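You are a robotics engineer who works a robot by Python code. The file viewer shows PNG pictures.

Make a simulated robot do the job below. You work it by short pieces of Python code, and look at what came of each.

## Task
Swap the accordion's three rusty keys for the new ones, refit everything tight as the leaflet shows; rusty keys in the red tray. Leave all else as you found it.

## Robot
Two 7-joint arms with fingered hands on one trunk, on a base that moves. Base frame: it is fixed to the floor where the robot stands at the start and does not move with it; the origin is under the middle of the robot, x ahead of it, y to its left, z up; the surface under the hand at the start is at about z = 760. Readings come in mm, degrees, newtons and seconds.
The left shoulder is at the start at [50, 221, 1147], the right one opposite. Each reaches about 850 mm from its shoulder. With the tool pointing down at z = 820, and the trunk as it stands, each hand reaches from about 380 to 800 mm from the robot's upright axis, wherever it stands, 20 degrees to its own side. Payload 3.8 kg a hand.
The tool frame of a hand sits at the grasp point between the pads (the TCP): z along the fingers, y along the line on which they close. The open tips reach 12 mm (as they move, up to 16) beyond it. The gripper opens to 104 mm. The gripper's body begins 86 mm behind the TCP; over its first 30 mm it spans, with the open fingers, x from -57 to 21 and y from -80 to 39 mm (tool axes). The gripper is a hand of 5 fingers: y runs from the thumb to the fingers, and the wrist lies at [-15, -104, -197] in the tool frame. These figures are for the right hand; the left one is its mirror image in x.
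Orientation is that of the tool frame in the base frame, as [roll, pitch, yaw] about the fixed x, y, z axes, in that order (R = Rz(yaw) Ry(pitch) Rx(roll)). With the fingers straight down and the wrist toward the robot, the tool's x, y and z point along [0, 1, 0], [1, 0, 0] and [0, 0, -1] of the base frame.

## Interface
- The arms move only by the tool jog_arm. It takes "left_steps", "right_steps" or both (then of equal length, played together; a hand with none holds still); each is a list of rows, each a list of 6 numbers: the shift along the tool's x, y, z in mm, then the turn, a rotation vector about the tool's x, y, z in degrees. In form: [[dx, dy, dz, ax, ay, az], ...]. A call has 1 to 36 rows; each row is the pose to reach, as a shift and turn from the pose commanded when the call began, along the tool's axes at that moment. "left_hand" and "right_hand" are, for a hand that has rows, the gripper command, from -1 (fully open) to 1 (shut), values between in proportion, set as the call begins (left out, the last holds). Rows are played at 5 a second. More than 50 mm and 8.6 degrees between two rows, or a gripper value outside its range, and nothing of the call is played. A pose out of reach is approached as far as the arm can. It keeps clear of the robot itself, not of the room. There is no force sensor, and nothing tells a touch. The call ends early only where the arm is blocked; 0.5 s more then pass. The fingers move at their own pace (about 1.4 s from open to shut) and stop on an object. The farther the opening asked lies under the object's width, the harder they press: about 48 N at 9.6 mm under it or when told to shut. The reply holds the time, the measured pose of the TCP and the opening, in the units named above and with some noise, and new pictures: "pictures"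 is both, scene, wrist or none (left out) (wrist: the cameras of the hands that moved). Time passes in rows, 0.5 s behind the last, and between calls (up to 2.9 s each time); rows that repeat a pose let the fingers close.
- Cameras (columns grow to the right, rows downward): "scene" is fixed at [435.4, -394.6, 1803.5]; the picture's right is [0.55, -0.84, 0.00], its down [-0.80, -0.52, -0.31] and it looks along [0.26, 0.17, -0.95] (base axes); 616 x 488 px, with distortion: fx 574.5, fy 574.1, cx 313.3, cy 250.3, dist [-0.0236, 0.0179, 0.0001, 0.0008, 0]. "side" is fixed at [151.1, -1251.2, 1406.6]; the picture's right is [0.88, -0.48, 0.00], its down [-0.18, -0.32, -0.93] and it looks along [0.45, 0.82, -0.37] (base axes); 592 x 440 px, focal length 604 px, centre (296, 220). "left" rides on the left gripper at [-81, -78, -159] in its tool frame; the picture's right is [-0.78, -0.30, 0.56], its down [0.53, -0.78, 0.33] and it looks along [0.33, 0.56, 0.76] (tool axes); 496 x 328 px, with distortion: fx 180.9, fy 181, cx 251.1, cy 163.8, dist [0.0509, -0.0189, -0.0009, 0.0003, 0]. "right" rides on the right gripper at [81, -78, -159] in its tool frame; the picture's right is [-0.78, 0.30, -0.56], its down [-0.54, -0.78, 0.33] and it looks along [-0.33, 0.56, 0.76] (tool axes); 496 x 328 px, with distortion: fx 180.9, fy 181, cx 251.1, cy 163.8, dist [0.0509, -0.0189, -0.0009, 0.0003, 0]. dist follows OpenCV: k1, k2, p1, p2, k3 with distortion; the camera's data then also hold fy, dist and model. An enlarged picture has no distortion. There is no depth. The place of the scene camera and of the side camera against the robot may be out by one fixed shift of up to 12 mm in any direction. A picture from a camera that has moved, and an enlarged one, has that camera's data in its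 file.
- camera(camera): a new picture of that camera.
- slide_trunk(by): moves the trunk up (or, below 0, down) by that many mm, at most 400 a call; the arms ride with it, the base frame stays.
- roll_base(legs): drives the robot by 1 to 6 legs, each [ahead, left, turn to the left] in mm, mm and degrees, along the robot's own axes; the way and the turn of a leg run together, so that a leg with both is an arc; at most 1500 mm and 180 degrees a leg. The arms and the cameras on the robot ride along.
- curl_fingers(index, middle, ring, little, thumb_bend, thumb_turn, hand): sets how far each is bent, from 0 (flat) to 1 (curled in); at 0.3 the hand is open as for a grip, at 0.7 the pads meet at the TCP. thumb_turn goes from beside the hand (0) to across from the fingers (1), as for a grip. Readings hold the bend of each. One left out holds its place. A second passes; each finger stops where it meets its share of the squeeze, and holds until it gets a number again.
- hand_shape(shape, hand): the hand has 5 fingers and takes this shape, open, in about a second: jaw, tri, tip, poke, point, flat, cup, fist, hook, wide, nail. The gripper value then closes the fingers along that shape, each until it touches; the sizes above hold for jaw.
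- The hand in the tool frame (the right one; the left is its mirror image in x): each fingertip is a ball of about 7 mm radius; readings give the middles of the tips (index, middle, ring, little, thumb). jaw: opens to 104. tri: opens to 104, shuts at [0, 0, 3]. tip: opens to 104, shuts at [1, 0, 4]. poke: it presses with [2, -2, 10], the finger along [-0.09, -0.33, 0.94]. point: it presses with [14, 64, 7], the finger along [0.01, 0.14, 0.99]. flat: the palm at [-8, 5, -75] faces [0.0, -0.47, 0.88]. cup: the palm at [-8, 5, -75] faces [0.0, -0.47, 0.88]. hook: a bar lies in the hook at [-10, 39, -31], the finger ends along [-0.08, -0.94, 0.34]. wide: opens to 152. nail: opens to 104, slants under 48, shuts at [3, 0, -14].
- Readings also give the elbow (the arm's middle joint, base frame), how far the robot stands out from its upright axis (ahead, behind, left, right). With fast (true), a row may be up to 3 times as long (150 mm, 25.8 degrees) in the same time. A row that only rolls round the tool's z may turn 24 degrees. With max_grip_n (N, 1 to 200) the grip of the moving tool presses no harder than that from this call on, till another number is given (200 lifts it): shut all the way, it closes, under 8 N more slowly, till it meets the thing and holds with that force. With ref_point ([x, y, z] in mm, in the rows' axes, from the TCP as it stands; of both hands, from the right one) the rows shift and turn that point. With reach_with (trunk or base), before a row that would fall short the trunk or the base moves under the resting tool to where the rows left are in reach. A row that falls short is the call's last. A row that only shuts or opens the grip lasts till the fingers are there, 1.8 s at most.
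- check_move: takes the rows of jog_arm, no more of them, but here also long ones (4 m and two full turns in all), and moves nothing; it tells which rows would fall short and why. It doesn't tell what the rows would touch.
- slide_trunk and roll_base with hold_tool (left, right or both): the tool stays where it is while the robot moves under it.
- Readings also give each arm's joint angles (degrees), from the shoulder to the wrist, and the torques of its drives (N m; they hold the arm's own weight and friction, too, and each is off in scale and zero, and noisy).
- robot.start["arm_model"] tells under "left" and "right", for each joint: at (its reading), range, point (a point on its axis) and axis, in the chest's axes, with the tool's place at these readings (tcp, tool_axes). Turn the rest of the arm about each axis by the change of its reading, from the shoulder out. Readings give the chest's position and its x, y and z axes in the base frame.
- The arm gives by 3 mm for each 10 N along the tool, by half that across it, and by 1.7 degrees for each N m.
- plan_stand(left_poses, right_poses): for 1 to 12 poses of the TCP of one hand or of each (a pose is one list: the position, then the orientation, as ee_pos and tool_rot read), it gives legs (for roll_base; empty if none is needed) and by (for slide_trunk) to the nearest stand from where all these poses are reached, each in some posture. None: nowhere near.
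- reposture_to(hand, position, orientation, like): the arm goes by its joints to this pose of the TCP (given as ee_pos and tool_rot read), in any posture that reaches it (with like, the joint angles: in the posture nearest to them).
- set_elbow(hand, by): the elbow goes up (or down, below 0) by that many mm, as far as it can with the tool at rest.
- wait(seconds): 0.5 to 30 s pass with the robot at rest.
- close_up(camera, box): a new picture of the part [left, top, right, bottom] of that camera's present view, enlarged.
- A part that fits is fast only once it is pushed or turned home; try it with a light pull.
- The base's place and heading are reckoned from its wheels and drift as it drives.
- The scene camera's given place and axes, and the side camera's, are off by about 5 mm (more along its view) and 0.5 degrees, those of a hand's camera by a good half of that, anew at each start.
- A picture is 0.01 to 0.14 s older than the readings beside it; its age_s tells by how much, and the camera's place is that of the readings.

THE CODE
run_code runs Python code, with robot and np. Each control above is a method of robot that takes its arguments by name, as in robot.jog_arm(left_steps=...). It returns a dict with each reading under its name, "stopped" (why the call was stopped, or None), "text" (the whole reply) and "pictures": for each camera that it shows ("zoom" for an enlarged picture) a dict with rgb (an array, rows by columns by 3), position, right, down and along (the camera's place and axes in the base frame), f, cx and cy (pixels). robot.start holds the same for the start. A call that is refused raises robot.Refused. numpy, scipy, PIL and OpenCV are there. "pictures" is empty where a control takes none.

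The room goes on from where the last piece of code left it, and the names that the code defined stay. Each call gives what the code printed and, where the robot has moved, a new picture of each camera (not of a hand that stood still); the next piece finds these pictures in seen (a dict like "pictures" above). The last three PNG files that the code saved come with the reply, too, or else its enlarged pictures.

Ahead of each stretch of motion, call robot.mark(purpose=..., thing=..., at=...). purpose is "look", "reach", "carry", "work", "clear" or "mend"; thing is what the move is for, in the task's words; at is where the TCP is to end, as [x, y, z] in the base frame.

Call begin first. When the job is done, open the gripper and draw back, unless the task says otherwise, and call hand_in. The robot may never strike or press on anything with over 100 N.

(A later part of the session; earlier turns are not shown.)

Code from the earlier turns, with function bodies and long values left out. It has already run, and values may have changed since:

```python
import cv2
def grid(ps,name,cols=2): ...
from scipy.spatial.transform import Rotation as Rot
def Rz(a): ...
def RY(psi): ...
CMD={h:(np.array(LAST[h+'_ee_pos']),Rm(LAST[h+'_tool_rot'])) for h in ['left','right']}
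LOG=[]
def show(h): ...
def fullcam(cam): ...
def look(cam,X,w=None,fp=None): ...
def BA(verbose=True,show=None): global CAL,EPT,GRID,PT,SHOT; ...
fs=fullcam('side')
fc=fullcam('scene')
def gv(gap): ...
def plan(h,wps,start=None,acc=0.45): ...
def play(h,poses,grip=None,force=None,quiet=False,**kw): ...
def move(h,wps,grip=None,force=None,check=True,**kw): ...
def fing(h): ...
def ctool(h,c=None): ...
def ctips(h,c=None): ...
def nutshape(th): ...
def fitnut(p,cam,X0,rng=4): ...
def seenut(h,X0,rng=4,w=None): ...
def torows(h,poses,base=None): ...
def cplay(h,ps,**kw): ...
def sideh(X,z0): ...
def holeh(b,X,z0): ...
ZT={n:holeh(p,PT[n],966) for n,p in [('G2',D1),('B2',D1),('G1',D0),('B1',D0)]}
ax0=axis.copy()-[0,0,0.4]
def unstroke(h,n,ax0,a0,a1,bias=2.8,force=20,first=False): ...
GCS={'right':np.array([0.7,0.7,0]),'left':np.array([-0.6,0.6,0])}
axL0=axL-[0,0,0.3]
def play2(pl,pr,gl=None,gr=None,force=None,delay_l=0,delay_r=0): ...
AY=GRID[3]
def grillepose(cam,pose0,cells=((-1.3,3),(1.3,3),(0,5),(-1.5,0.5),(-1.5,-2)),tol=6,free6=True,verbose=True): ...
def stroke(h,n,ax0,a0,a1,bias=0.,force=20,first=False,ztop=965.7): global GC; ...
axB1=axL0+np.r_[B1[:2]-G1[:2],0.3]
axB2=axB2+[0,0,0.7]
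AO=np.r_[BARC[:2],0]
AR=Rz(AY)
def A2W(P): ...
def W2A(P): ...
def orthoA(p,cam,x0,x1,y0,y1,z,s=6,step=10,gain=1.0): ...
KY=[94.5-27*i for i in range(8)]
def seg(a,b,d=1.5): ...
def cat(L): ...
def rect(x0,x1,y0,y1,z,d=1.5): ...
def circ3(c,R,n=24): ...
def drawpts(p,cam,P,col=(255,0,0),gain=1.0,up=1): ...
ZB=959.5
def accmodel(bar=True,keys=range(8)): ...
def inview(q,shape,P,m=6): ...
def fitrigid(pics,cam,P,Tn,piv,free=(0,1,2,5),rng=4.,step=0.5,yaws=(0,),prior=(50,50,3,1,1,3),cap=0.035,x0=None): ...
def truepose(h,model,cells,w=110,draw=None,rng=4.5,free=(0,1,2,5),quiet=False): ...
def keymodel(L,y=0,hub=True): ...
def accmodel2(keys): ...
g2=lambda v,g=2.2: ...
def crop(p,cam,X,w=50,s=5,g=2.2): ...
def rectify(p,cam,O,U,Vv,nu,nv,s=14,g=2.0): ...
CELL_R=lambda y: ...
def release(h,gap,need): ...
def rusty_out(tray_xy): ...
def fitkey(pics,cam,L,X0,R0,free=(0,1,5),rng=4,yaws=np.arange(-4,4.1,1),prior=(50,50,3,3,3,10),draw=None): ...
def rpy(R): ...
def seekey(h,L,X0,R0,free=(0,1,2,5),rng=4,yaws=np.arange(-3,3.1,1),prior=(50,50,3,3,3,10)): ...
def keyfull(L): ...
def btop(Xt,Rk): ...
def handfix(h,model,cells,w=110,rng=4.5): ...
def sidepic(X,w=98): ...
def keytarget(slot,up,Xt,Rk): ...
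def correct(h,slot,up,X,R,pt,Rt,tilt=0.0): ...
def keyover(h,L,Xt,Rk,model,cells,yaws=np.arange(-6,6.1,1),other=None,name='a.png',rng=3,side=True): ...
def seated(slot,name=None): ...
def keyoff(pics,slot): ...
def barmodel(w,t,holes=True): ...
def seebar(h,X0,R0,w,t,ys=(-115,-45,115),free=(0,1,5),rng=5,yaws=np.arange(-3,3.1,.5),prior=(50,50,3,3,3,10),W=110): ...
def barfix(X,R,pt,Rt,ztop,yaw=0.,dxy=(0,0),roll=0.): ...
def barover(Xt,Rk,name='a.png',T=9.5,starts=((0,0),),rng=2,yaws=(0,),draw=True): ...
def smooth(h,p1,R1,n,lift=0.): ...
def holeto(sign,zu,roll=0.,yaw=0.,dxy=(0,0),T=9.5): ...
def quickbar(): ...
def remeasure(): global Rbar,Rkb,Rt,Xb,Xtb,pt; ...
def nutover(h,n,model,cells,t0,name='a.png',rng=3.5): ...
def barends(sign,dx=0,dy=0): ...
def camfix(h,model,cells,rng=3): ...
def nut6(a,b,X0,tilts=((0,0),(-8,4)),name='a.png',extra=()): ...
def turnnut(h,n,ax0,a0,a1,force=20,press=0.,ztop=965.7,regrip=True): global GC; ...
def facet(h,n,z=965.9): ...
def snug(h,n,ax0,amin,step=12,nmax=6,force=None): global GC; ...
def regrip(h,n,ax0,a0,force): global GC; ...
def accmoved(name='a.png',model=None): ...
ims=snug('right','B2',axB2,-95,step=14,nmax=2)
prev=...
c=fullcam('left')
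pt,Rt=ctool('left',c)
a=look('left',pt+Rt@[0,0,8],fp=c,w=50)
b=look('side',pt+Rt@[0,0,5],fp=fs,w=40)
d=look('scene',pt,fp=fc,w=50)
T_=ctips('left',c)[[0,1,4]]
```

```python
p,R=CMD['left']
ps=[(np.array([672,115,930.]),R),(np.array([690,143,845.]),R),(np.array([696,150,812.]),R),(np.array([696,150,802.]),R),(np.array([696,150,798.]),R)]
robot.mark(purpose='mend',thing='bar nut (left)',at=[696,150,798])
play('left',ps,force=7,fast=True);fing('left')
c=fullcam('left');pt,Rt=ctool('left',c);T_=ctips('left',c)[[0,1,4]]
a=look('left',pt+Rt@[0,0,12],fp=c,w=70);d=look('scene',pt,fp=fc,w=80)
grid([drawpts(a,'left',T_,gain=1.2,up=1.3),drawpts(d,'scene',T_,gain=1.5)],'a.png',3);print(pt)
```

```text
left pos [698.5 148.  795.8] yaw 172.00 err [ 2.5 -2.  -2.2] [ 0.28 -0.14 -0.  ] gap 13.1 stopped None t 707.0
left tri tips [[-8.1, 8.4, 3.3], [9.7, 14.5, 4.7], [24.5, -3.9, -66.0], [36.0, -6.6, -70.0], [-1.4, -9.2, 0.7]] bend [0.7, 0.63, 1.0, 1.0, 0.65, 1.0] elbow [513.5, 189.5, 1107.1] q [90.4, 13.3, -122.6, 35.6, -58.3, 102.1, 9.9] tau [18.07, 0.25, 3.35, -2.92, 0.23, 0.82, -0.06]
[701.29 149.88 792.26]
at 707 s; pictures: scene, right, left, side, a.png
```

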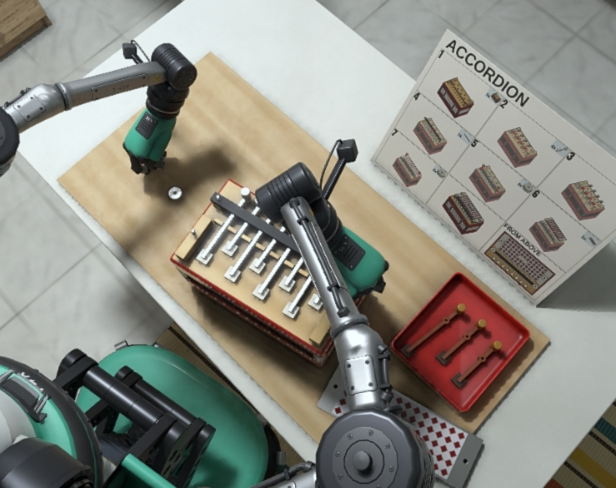

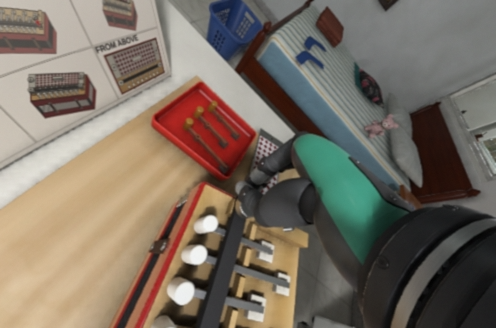

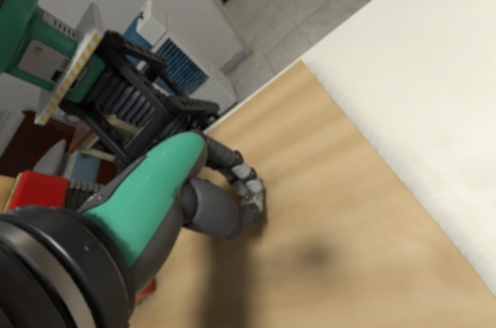

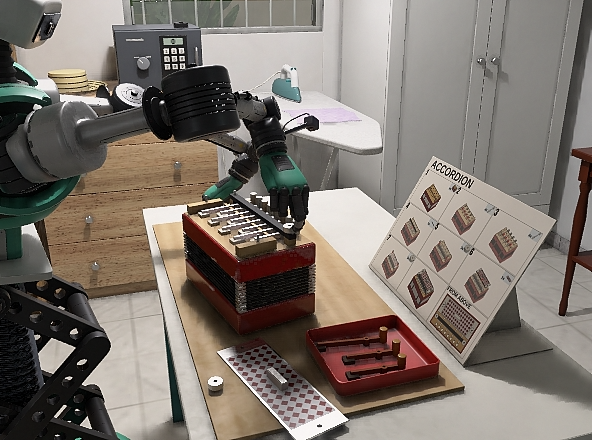

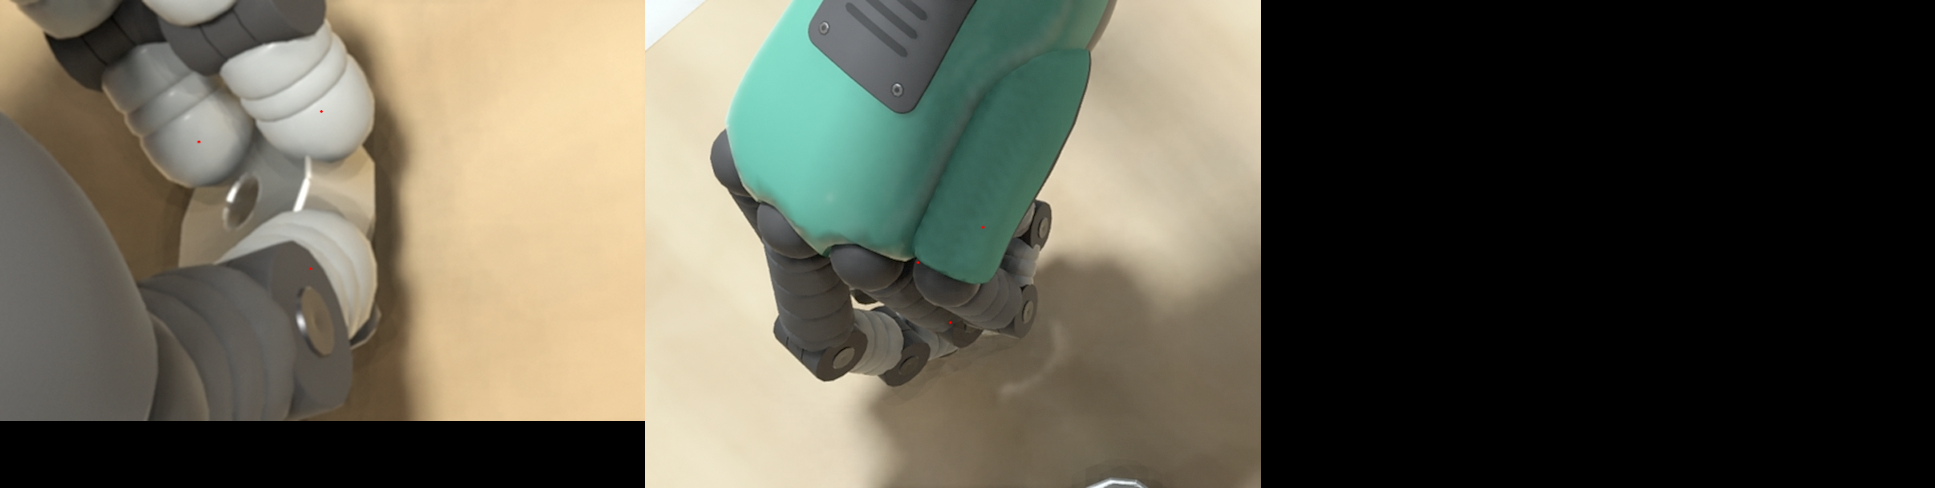

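```python
show('right');fing('right')
p,R=CMD['left'];pr_,Rr_=CMD['right']
robot.mark(purpose='mend',thing='bar nut (left)',at=list(p+[0,0,-4.5]))
play2([(p+[0,0,-2.5],R),(p+[0,0,-4.5],R),(p+[0,0,-4.5],R)],[(pr_+[0,0,5],Rr_),(pr_+[0,0,12],Rr_),(pr_+[0,0,22],Rr_)],gr=gv(36),force=7)
release('left',38,48)
c=fullcam('left');pt,Rt=ctool('left',c);T_=ctips('left',c)[[0,1,4]]
NL=seenut('left',np.r_[pt[:2],780.5],rng=14)
a=look('left',pt+Rt@[0,0,12],fp=c,w=100);b=look('right',np.r_[PT['B2'][:2],966],w=100)
grid([drawpts(a,'left',T_,gain=1.2),NL[3],b],'b.png',3);xa=accmoved();fing('right')
```

```text
right pos [ 664.4 -328.4  969.6] yaw -92.50 err [ 3.83 -9.6   1.55] [-0.61 -0.18 -0.5 ] gap 0.7 stopped None t 707.0
right tri tips [[6.0, 5.1, 3.0], [-5.1, 9.1, 5.0], [-25.4, -3.8, -66.1], [-37.0, -5.4, -70.7], [12.0, 5.1, -4.1]] bend [0.71, 0.67, 1.0, 1.0, 0.76, 0.97] elbow [456.2, -457.0, 1239.7] q [119.2, 39.7, -117.6, 100.3, 84.4, -106.8, 146.6] tau [11.34, -6.13, 8.96, 1.46, 1.64, 1.57, -0.26]
left pos [699.6 150.8 789.8] yaw 172.00 err [ 3.6  0.8 -3.7] [ 0.27 -0.24 -0.  ] gap 13.1 stopped None t 708.1
right pos [ 664.2 -321.1  989.8] yaw -92.00 err [ 3.63 -2.3  -0.25] [-0.3  -0.09 -0.  ] gap 35.7 stopped None t 708.1
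released: tips apart 53.6 t 709.8
nut [702.44 151.99 780.5 ] facet 0.6 score 0.50 in tool [-1.12 -1.11  7.94]
accordion shift [-1.68 -0.81] yaw -1.07 score 0.78
right tri tips [[8.4, 25.2, 4.5], [-9.0, 25.1, 4.3], [-25.5, -7.3, -56.6], [-35.7, -8.8, -61.8], [0.1, -26.0, 2.5]] bend [0.56, 0.56, 0.95, 0.96, 0.57, 1.0] elbow [457.1, -456.4, 1250.4] q [123.1, 38.9, -118.6, 100.2, 87.6, -107.1, 145.3] tau [12.77, -1.53, 6.06, -2.42, -0.45, -0.72, 0.03]
at 710 s; pictures: scene, right, left, side, b.png, a.png
```

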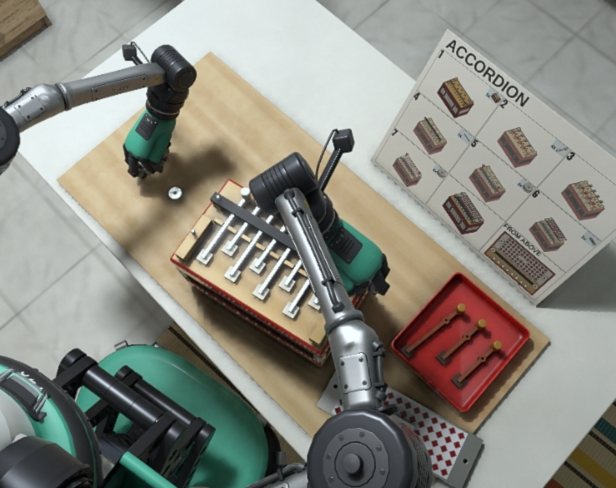

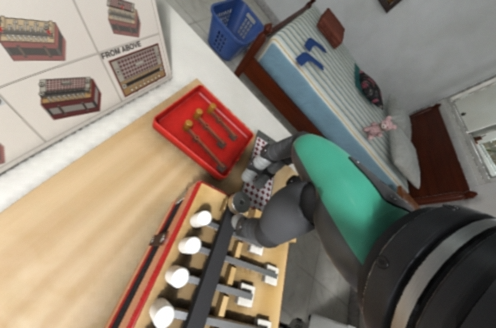

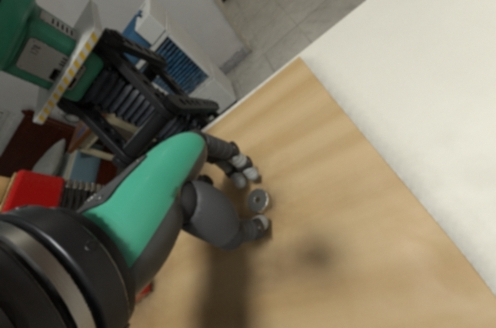

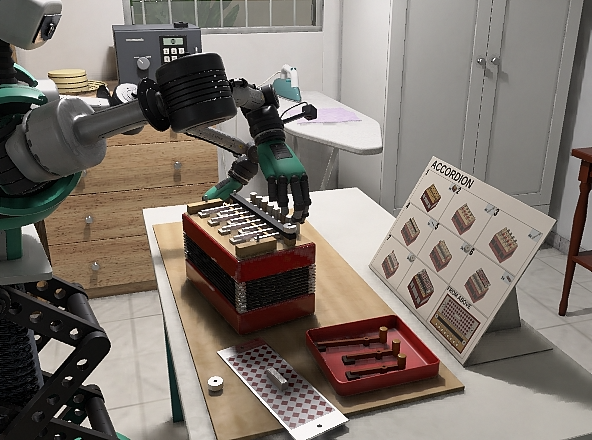

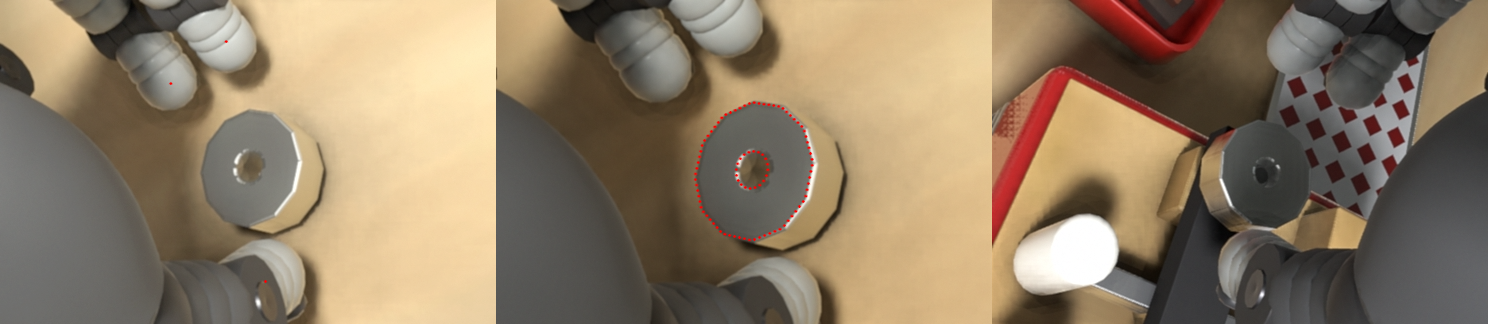

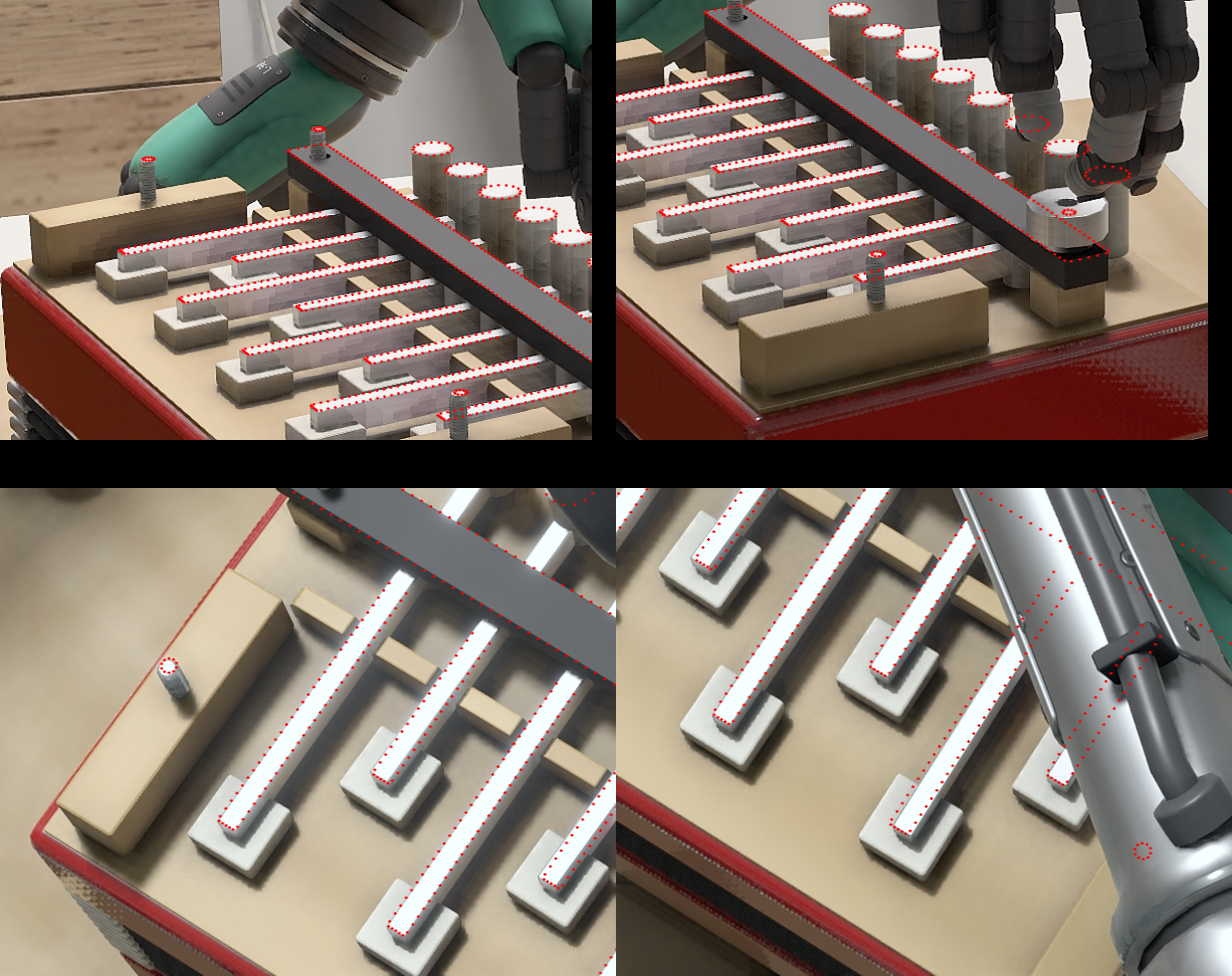

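```python
p,R=CMD['left'];tl=p+R@(NL[2]-np.array(GCS['left'])-[0,0,-0.8])
pl=plan('left',[(tl,R,3)])
pr_,Rr_=CMD['right']
pr=plan('right',[(pr_+[-3,-10,22],RY(-84),20,8.2),(np.array([640,-420,1012.]),RY(-42),42,8.2),(np.array([570,-498,975.]),RY(-10),42,8.2),(np.array([529,-505,845.]),RY(3),40,8.2)])
robot.mark(purpose='reach',thing='bar nut (left)',at=list(tl))
play2(pl,pr,gr=gv(30))
def shiftacc(x):
    global AO,AY,AR,axL0,axB1,ax0,axB2
    Rr=Rz(x[5]);f=lambda P: AO+np.r_[x[:2],0]+Rr@(P-AO)
    for k in('B1','B2','G1','G2'): PT[k]=f(PT[k])
    axL0,axB1,ax0,axB2=f(axL0),f(axB1),f(ax0),f(axB2)
    AO=AO+np.r_[x[:2],0];AY=AY+x[5];AR=Rz(AY)
xa=accmoved(model=accmodel(False));print(AO)
NL=seenut('left',NL[0],rng=3)
```

```text
left pos [699.2 150.3 781.1] yaw 172.10 err [ 1.43  0.03 -3.66] [ 0.13 -0.52  0.1 ] gap 38.0 stopped None t 713.7
right pos [ 532.2 -508.   844.8] yaw 3.00 err [ 3.2 -3.  -0.2] [-0.2   0.09 -0.  ] gap 30.3 stopped None t 713.7
accordion shift [-1.84 -0.7 ] yaw -0.86 score 0.83
[ 661.   -194.76    0.  ]
nut [700.21 150.27 780.5 ] facet 0.3 score 0.41 in tool [0.3  0.1  0.21]
at 714 s; pictures: scene, right, left, side, a.png
```

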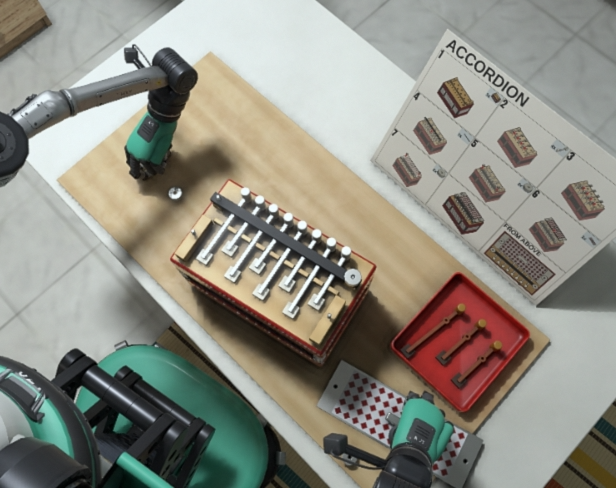

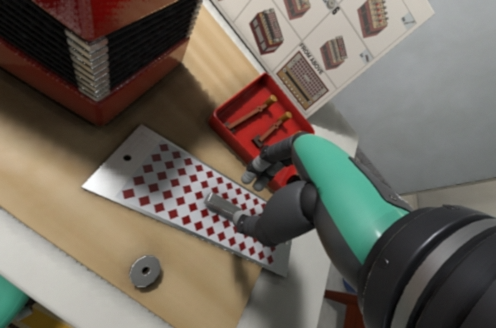

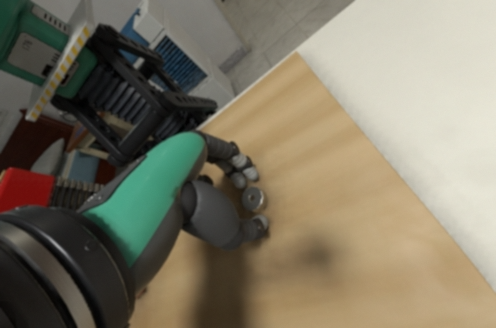

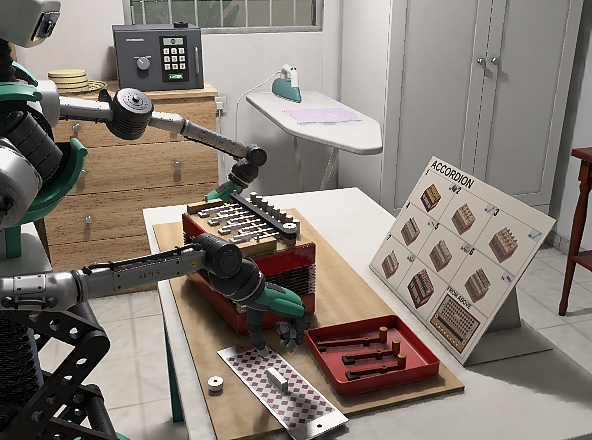

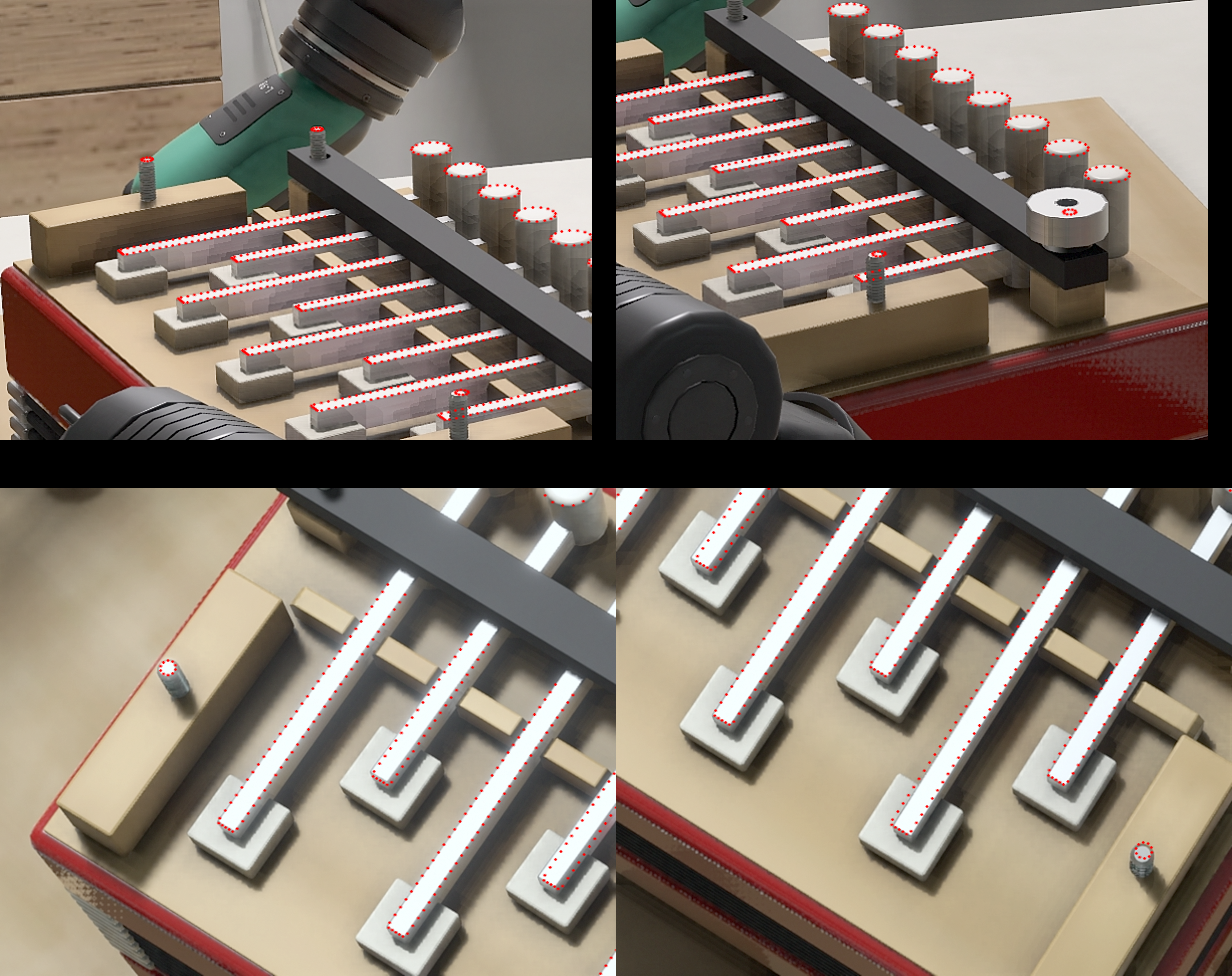

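```python
def studfit(S0):
    q=look('scene',S0,fp=fc,w=102);q['cam']='scene';b=sidepic(S0)
    v=np.array([0.88,-0.48,0]);P1,T1=circ3([0,0,0],2.2,24)
    x,s,fn,Rr=fitrigid([q],'id',S0+P1,T1,S0.copy(),free=(0,1),rng=2.5,step=.25)
    P2,T2=cat([seg(v*k+[0,0,-9],v*k+[0,0,-1.5],.4) for k in(-3,3)])
    x2,s2,fn2,Rr=fitrigid([b],'id',S0+P2,T2,S0.copy(),free=(0,),rng=2,step=.25,cap=.08)
    return x[:2],x2[:3]@v,[drawpts(q,'scene',fn(S0+P1))[184:304,248:368],drawpts(b,'side',fn2(S0+P2),gain=1.4)[170:290,236:356]]
AO0,AY0=AO.copy(),AY
shiftacc(np.array([-1.95,-0.75,0,0,0,-0.95]));ims=[]
for n,xy in(('G1',(-68,125)),('G2',(-68,-125)),('B1',(0,125))):
    d,l,im=studfit(A2W([*xy,962.6]));ims+=[cv2.resize(i,None,fx=2.5,fy=2.5) for i in im];print(n,'scene offset',d,'across side view %.2f'%(d@[.88,-.48]),'| side offset %.2f'%l)
grid(ims,'a.png',6)
for n in('B2',): print('B2 rise now',holeh(look('side',PT[n],fp=fs),PT[n],966)-ZT[n])
```

```text
G1 scene offset [-0.45 -0.06] across side view -0.37 | side offset -0.13
G2 scene offset [-0.77 -0.33] across side view -0.52 | side offset -0.76
B1 scene offset [0.12 0.32] across side view -0.05 | side offset -0.29
B2 rise now -0.24185885061285717
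at 714 s; pictures: a.png
```

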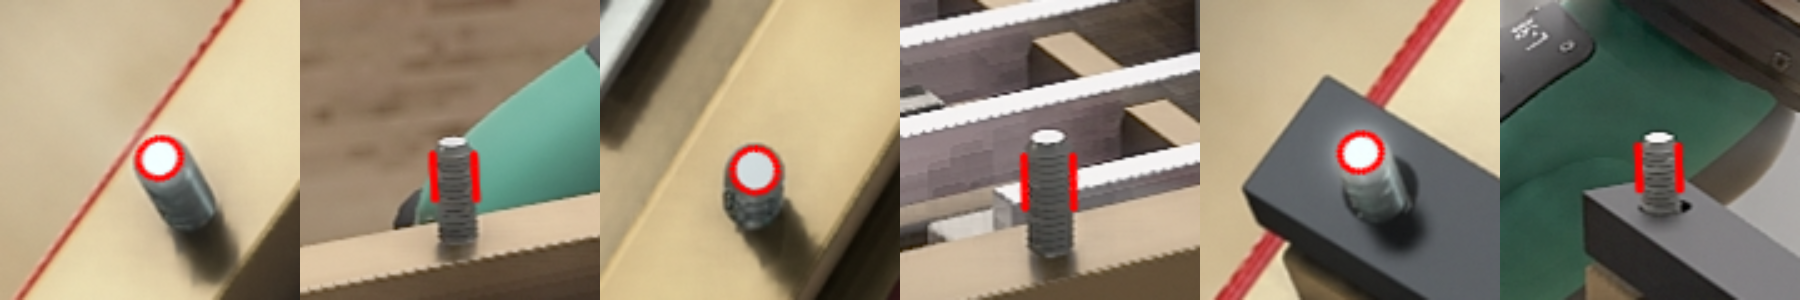

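```python
play('left',[CMD['left']],grip=1.0,force=12,quiet=True);fing('left')
p,R=CMD['left'];pT=axB1+[0,0,14.5]-R@np.array([0.3,0.4,0])
robot.mark(purpose='carry',thing='bar nut (left)',at=list(pT))
move('left',[(p+[0,0,25],R,16),(np.array([680,90,960.]),R,42),(pT+[4,35,25],R,42),(pT+[0,0,12],R,20),(pT,R,8)])
S=A2W([0,125,962.6])
MB1=cat([barends(1,0.8,-0.3),seg([-7.2,137.2,942],[8.8,137.2,942],.5)]+[circ3([-68,125,962.6],2,30)])
CB1=[[0,125,952],[-65,110,950]]
pt,Rt,lf,pics=camfix('left',MB1,CB1)
X0=pt+Rt@[0.3,0.4,-0.5];a=lf(X0,w=60);b=sidepic(X0,w=98)
Xn,Rn,foot=nut6(a,b,X0,tilts=((0,0),),extra=[drawpts(q,'id',A2W(MB1[0]),gain=1.3,up=1.4) for q in pics]);print('in tool',Rt.T@(Xn-pt))
```

```text
left tri tips [[-9.4, 15.5, 4.0], [8.8, 14.8, 4.6], [24.6, -7.6, -61.1], [35.9, -8.4, -67.3], [-0.8, -17.1, 1.6]] bend [0.64, 0.64, 0.99, 1.0, 0.62, 1.0] elbow [515.2, 180.6, 1096.9] q [88.3, 10.8, -125.2, 30.8, -56.3, 101.2, 7.6] tau [17.57, -0.38, 2.8, -3.39, 0.19, 0.88, -0.08]
left pos [654.2 -69.9 981.3] yaw 171.90 err [ 0.92  0.36 -3.52] [-0.14 -0.28 -0.1 ] gap 19.0 stopped None t 718.7
camera fix [3.88 2.61 3.33 0.   0.   0.47] score 0.29 TCP [651.7  -71.72 976.69] true-cmd [-1.58 -1.46 -8.13]
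nut top [649.63 -72.84 976.47] axis [-0.    0.03  1.  ] tilt 1.6 | top off stud [-6.53 -2.3 ] foot off stud [-6.49 -2.68 -0.13] score 0.36
in tool [1.41 1.88 0.22]
at 719 s; pictures: scene, left, side, a.png
```

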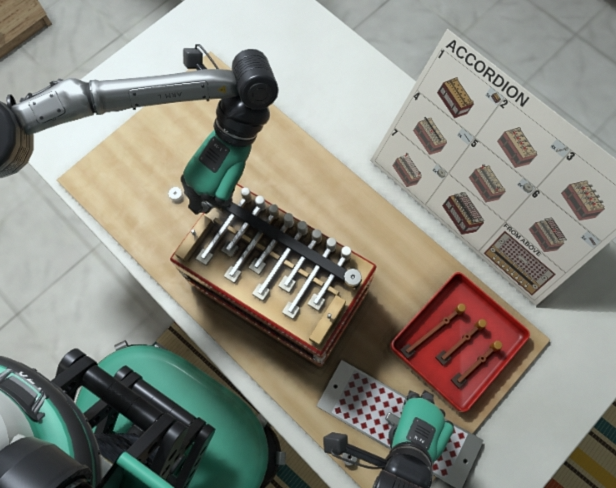

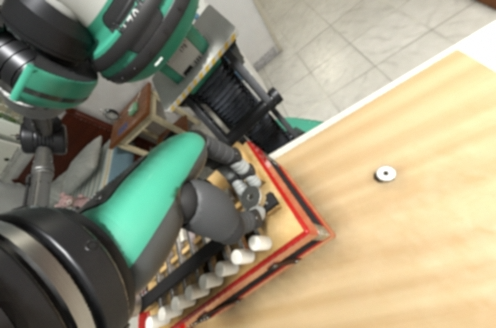

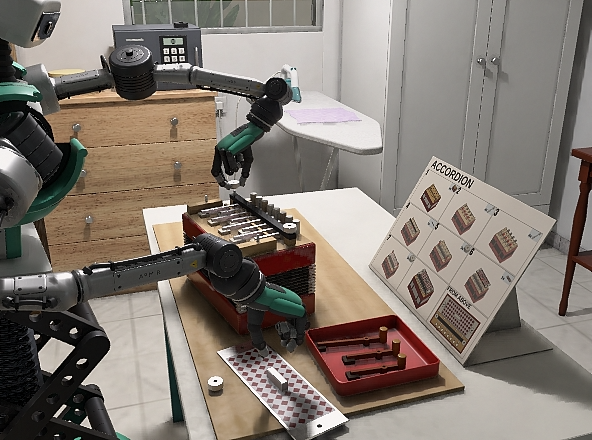

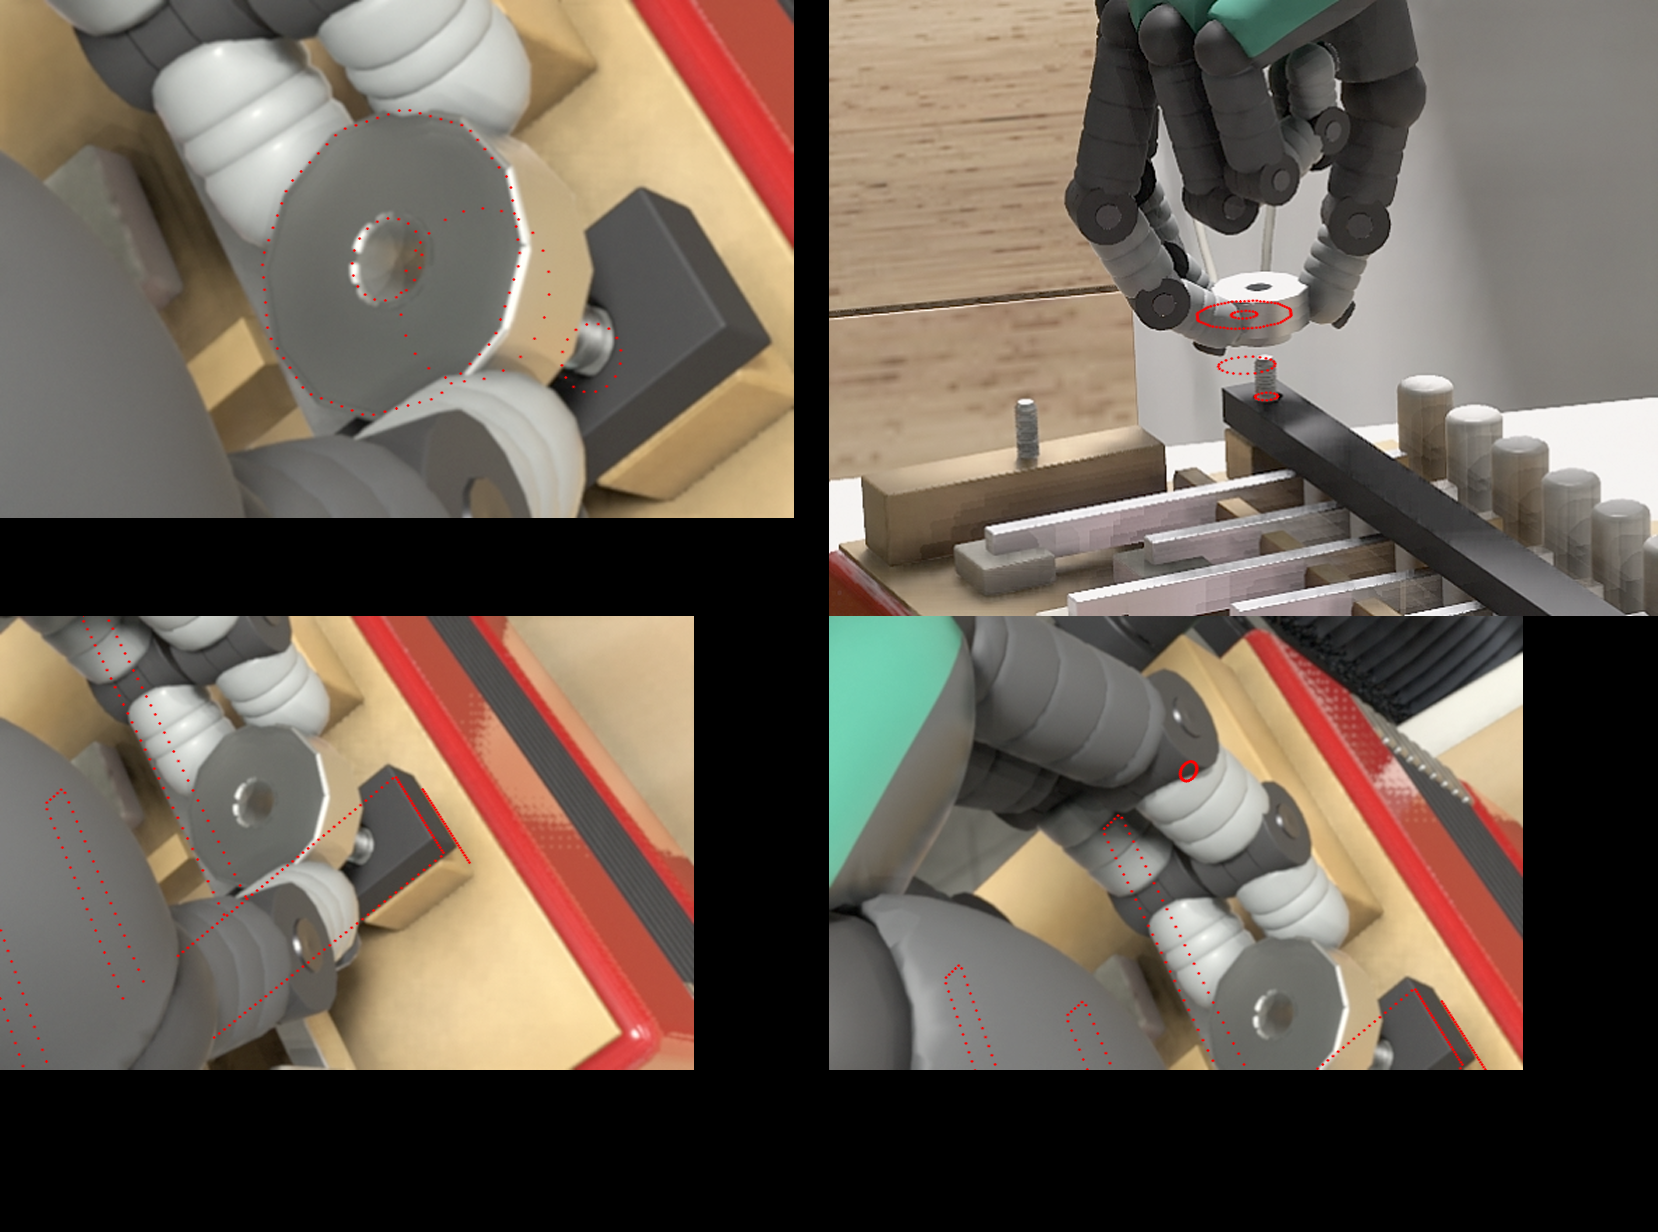

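```python
def endmodel(sign,dx,dy):
    e=sign*137.5+dy
    L=[seg([s+dx,e,951.8],[s+dx,sign*120,951.8],.7) for s in(-8,8)]+[seg([-8+dx,e,z],[8+dx,e,z],.5) for z in(951.8,942)]+[seg([8+dx,e,942],[8+dx,sign*120,942],.7)]
    return cat(L)
MB1=cat([endmodel(1,0.8,-0.3)]+[circ3([32,KY[i],ZB-1],7.3,36) for i in range(5)]+[seg([s,90,951.8],[s,-20,951.8],2) for s in(8.4,)])
CB1=[[0,125,952],[28,55,955]]
pt,Rt,lf,pics=camfix('left',MB1,CB1)
X0=pt+Rt@[0.3,0.4,-2];a=lf(X0,w=60);b=sidepic(X0,w=98)
Xn,Rn,foot=nut6(a,b,X0,tilts=((0,0),),extra=[drawpts(q,'id',A2W(MB1[0]),gain=1.3,up=1.4) for q in pics]);print('in tool',Rt.T@(Xn-pt))
```

```text
camera fix [-0.16  2.08  1.93  0.    0.    0.06] score 0.44 TCP [655.76 -71.22 978.09] true-cmd [ 2.48 -0.96 -6.73]
nut top [654.66 -71.68 979.56] axis [-0.01  0.01  1.  ] tilt 1.0 | top off stud [-1.5  -1.14] foot off stud [-1.31 -1.31  2.96] score 0.42
in tool [ 0.61  1.02 -1.47]
at 719 s; pictures: a.png
```

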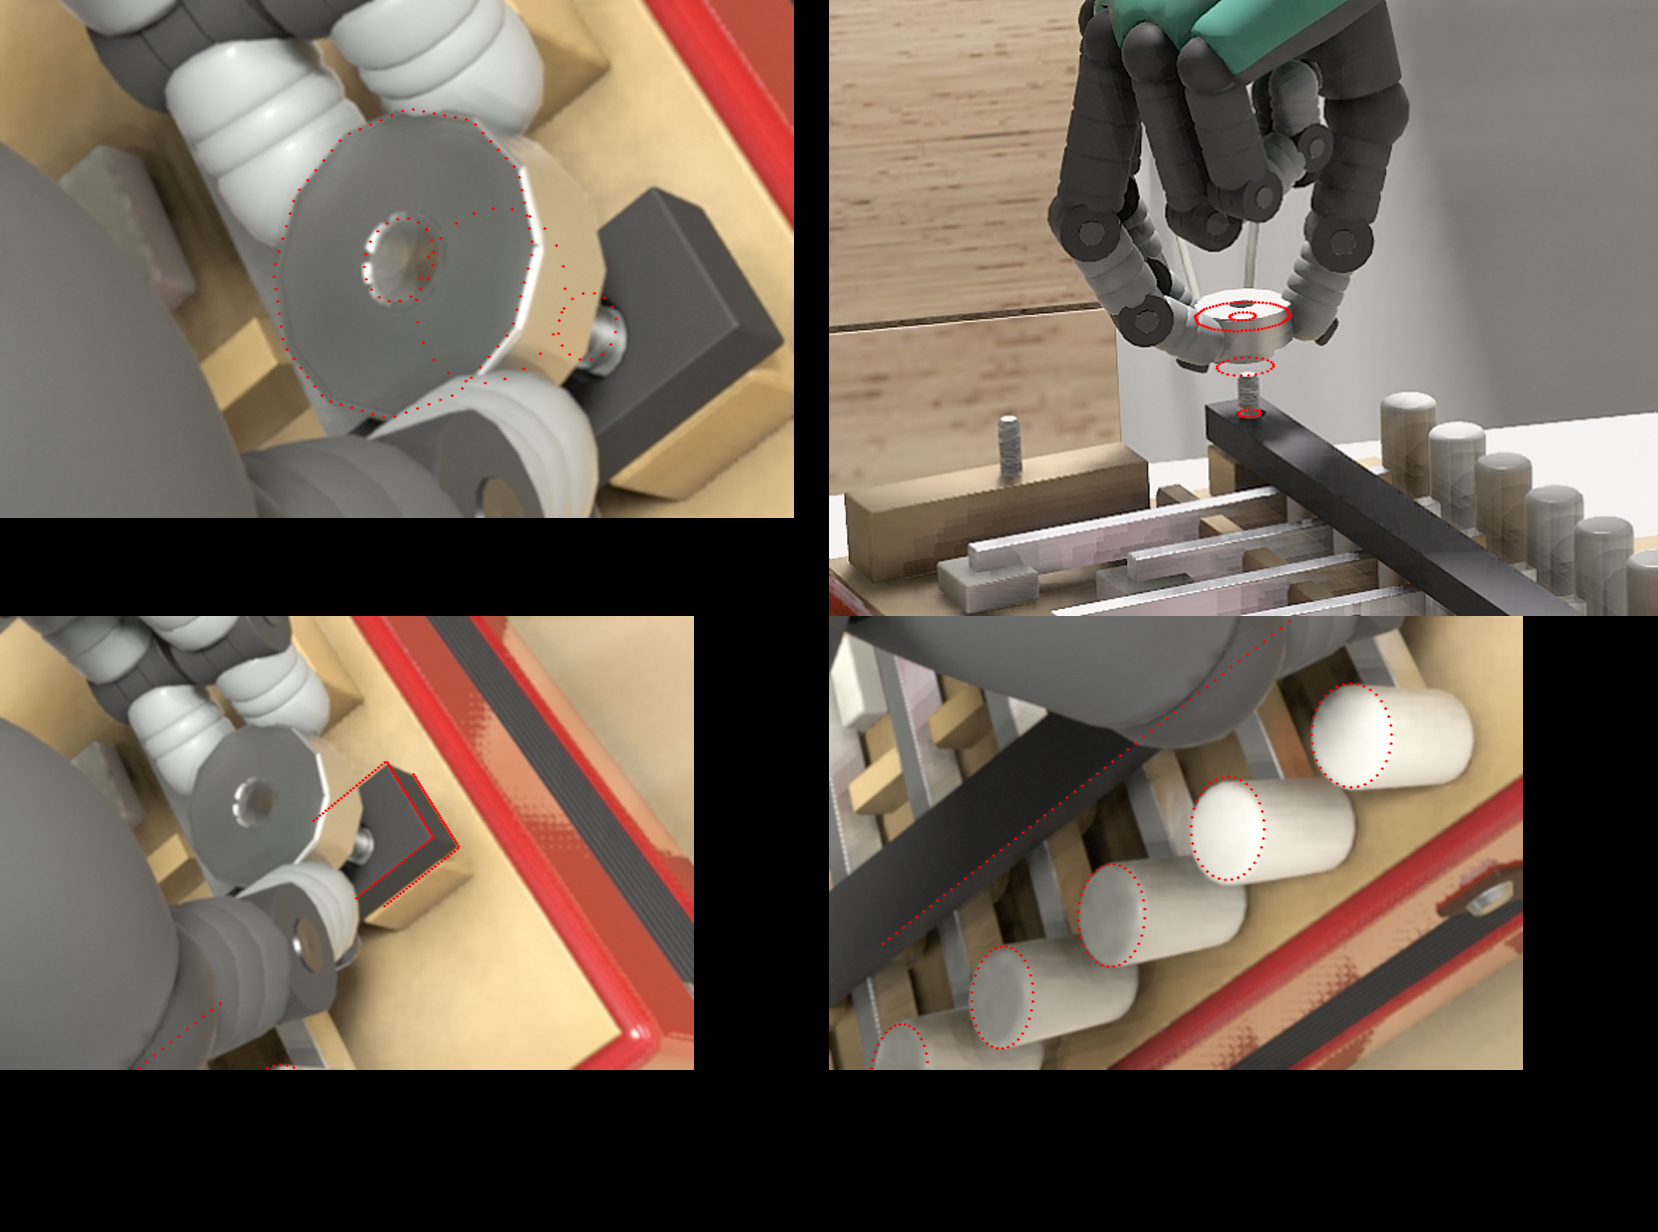

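```python
def nut6(a,b,X0,tilts=((0,0),),name='a.png',extra=(),dzs=(-3,-1.5,0,1.5,3,4.5)):
    X1,th,s1,im=fitnut(a,'id',X0,3);d=X1-a['position'];res=[]
    Pn,Tt=nutshape(th);Pn=np.c_[Pn[:,:2],np.zeros(len(Pn))];Tt=np.c_[Tt[:,:2],np.zeros(len(Tt))]
    for dz in dzs:
      for tl in tilts:
        Xs=X1+d*dz/d[2];R0=Rot.from_euler('xy',tl,degrees=True).as_matrix()
        x,s,fn,Rr=fitrigid([a,b],'id',Xs+Pn@R0.T,Tt@R0.T,Xs.copy(),free=(0,1,2,3,4,5),prior=(50,50,50,15,15,60),x0=np.zeros(6))
        res.append((s,Xs+x[:3],Rr@R0))
    s,X,R=max(res,key=lambda r:r[0]);foot=X-14*R[:,2]
    print('nut top',X,'axis',R[:,2],'tilt %.1f'%np.degrees(np.arccos(R[2,2])),'| top off stud',(X-S)[:2],'foot off stud',foot-S,'score %.2f'%s)
    Pw=np.r_[X+Pn@R.T,X+circ3([0,0,-14],7.5,24)[0]@R.T,S+circ3([0,0,-10.8],3,16)[0]]
    grid([drawpts(a,'id',Pw,gain=1.3,up=1.6),drawpts(b,'side',Pw,gain=1.5,up=1.4)]+list(extra),name,2)
    return X,R,foot
S=A2W([0,125,962.6])+[-0.1,0.3,0]
Xn,Rn,foot=nut6(a,b,X0);print('in tool',Rt.T@(Xn-pt))
```

```text
nut top [655.91 -70.15 982.23] axis [-0.03 -0.01  1.  ] tilt 1.8 | top off stud [-0.15  0.09] foot off stud [0.25 0.24 5.63] score 0.62
in tool [-1.08 -0.01 -4.14]
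at 719 s; pictures: a.png
```

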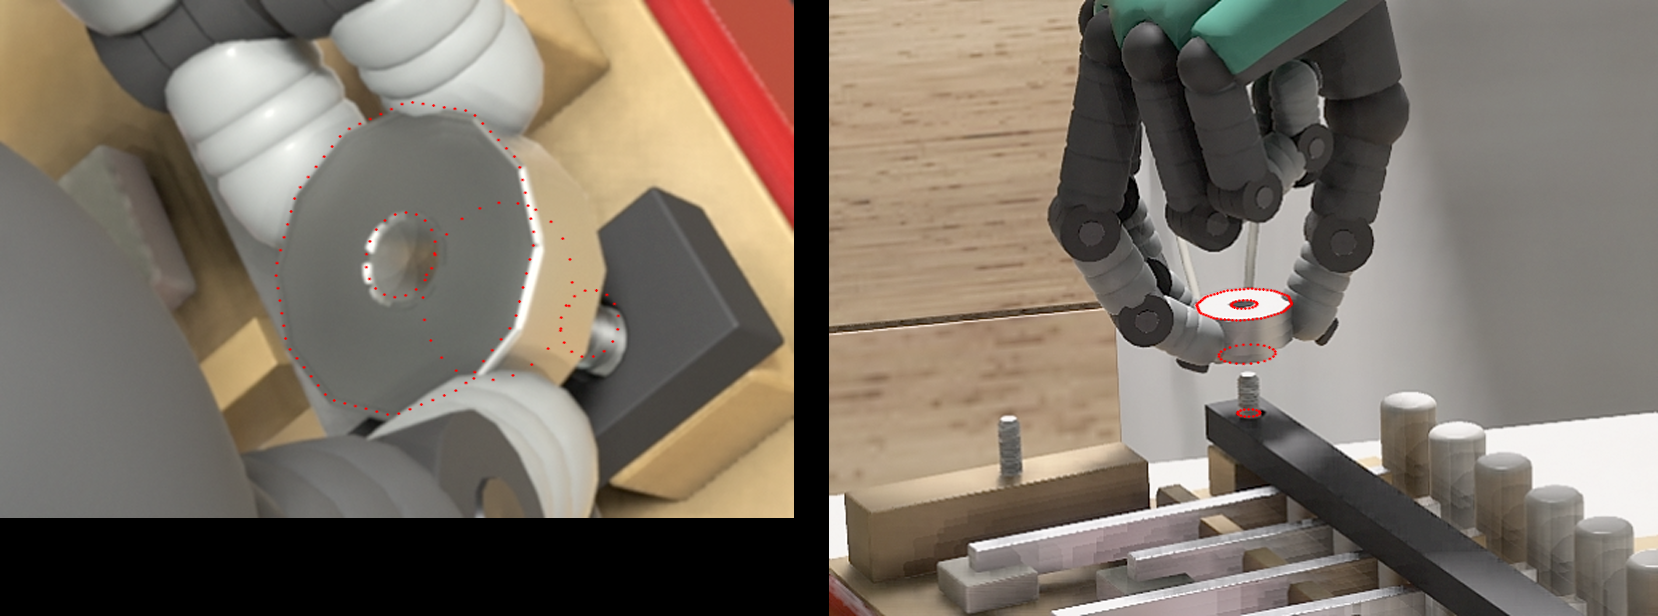

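```python
p,R=CMD['left']
robot.mark(purpose='work',thing='bar nut (left)',at=list(p+[0,0,-12]))
move('left',[(p+[-0.1,-0.1,-4.5],R,3),(p+[-0.1,-0.1,-8.6],R,1.6)])
tn=Rt.T@(Xn-pt)
pt,Rt,lf,pics=camfix('left',MB1,CB1)
X0=pt+Rt@tn;a=lf(X0,w=60);b=sidepic(X0,w=98)
Xn,Rn,foot=nut6(a,b,X0,dzs=(-1.5,0,1.5,3));print('in tool',Rt.T@(Xn-pt))
```

```text
left pos [655.2 -71.2 974.1] yaw 171.90 err [ 2.02 -0.84 -2.12] [-0.13 -0.18 -0.1 ] gap 16.9 stopped None t 720.3
camera fix [-0.17  2.13  3.1   0.    0.    0.07] score 0.41 TCP [655.66 -71.05 969.86] true-cmd [ 2.49 -0.69 -6.35]
nut top [656.41 -70.59 973.8 ] axis [ 0.   -0.01  1.  ] tilt 0.4 | top off stud [ 0.35 -0.35] foot off stud [ 0.34 -0.24 -2.8 ] score 0.67
in tool [-0.57 -0.68 -3.94]
at 720 s; pictures: scene, left, side, a.png
```

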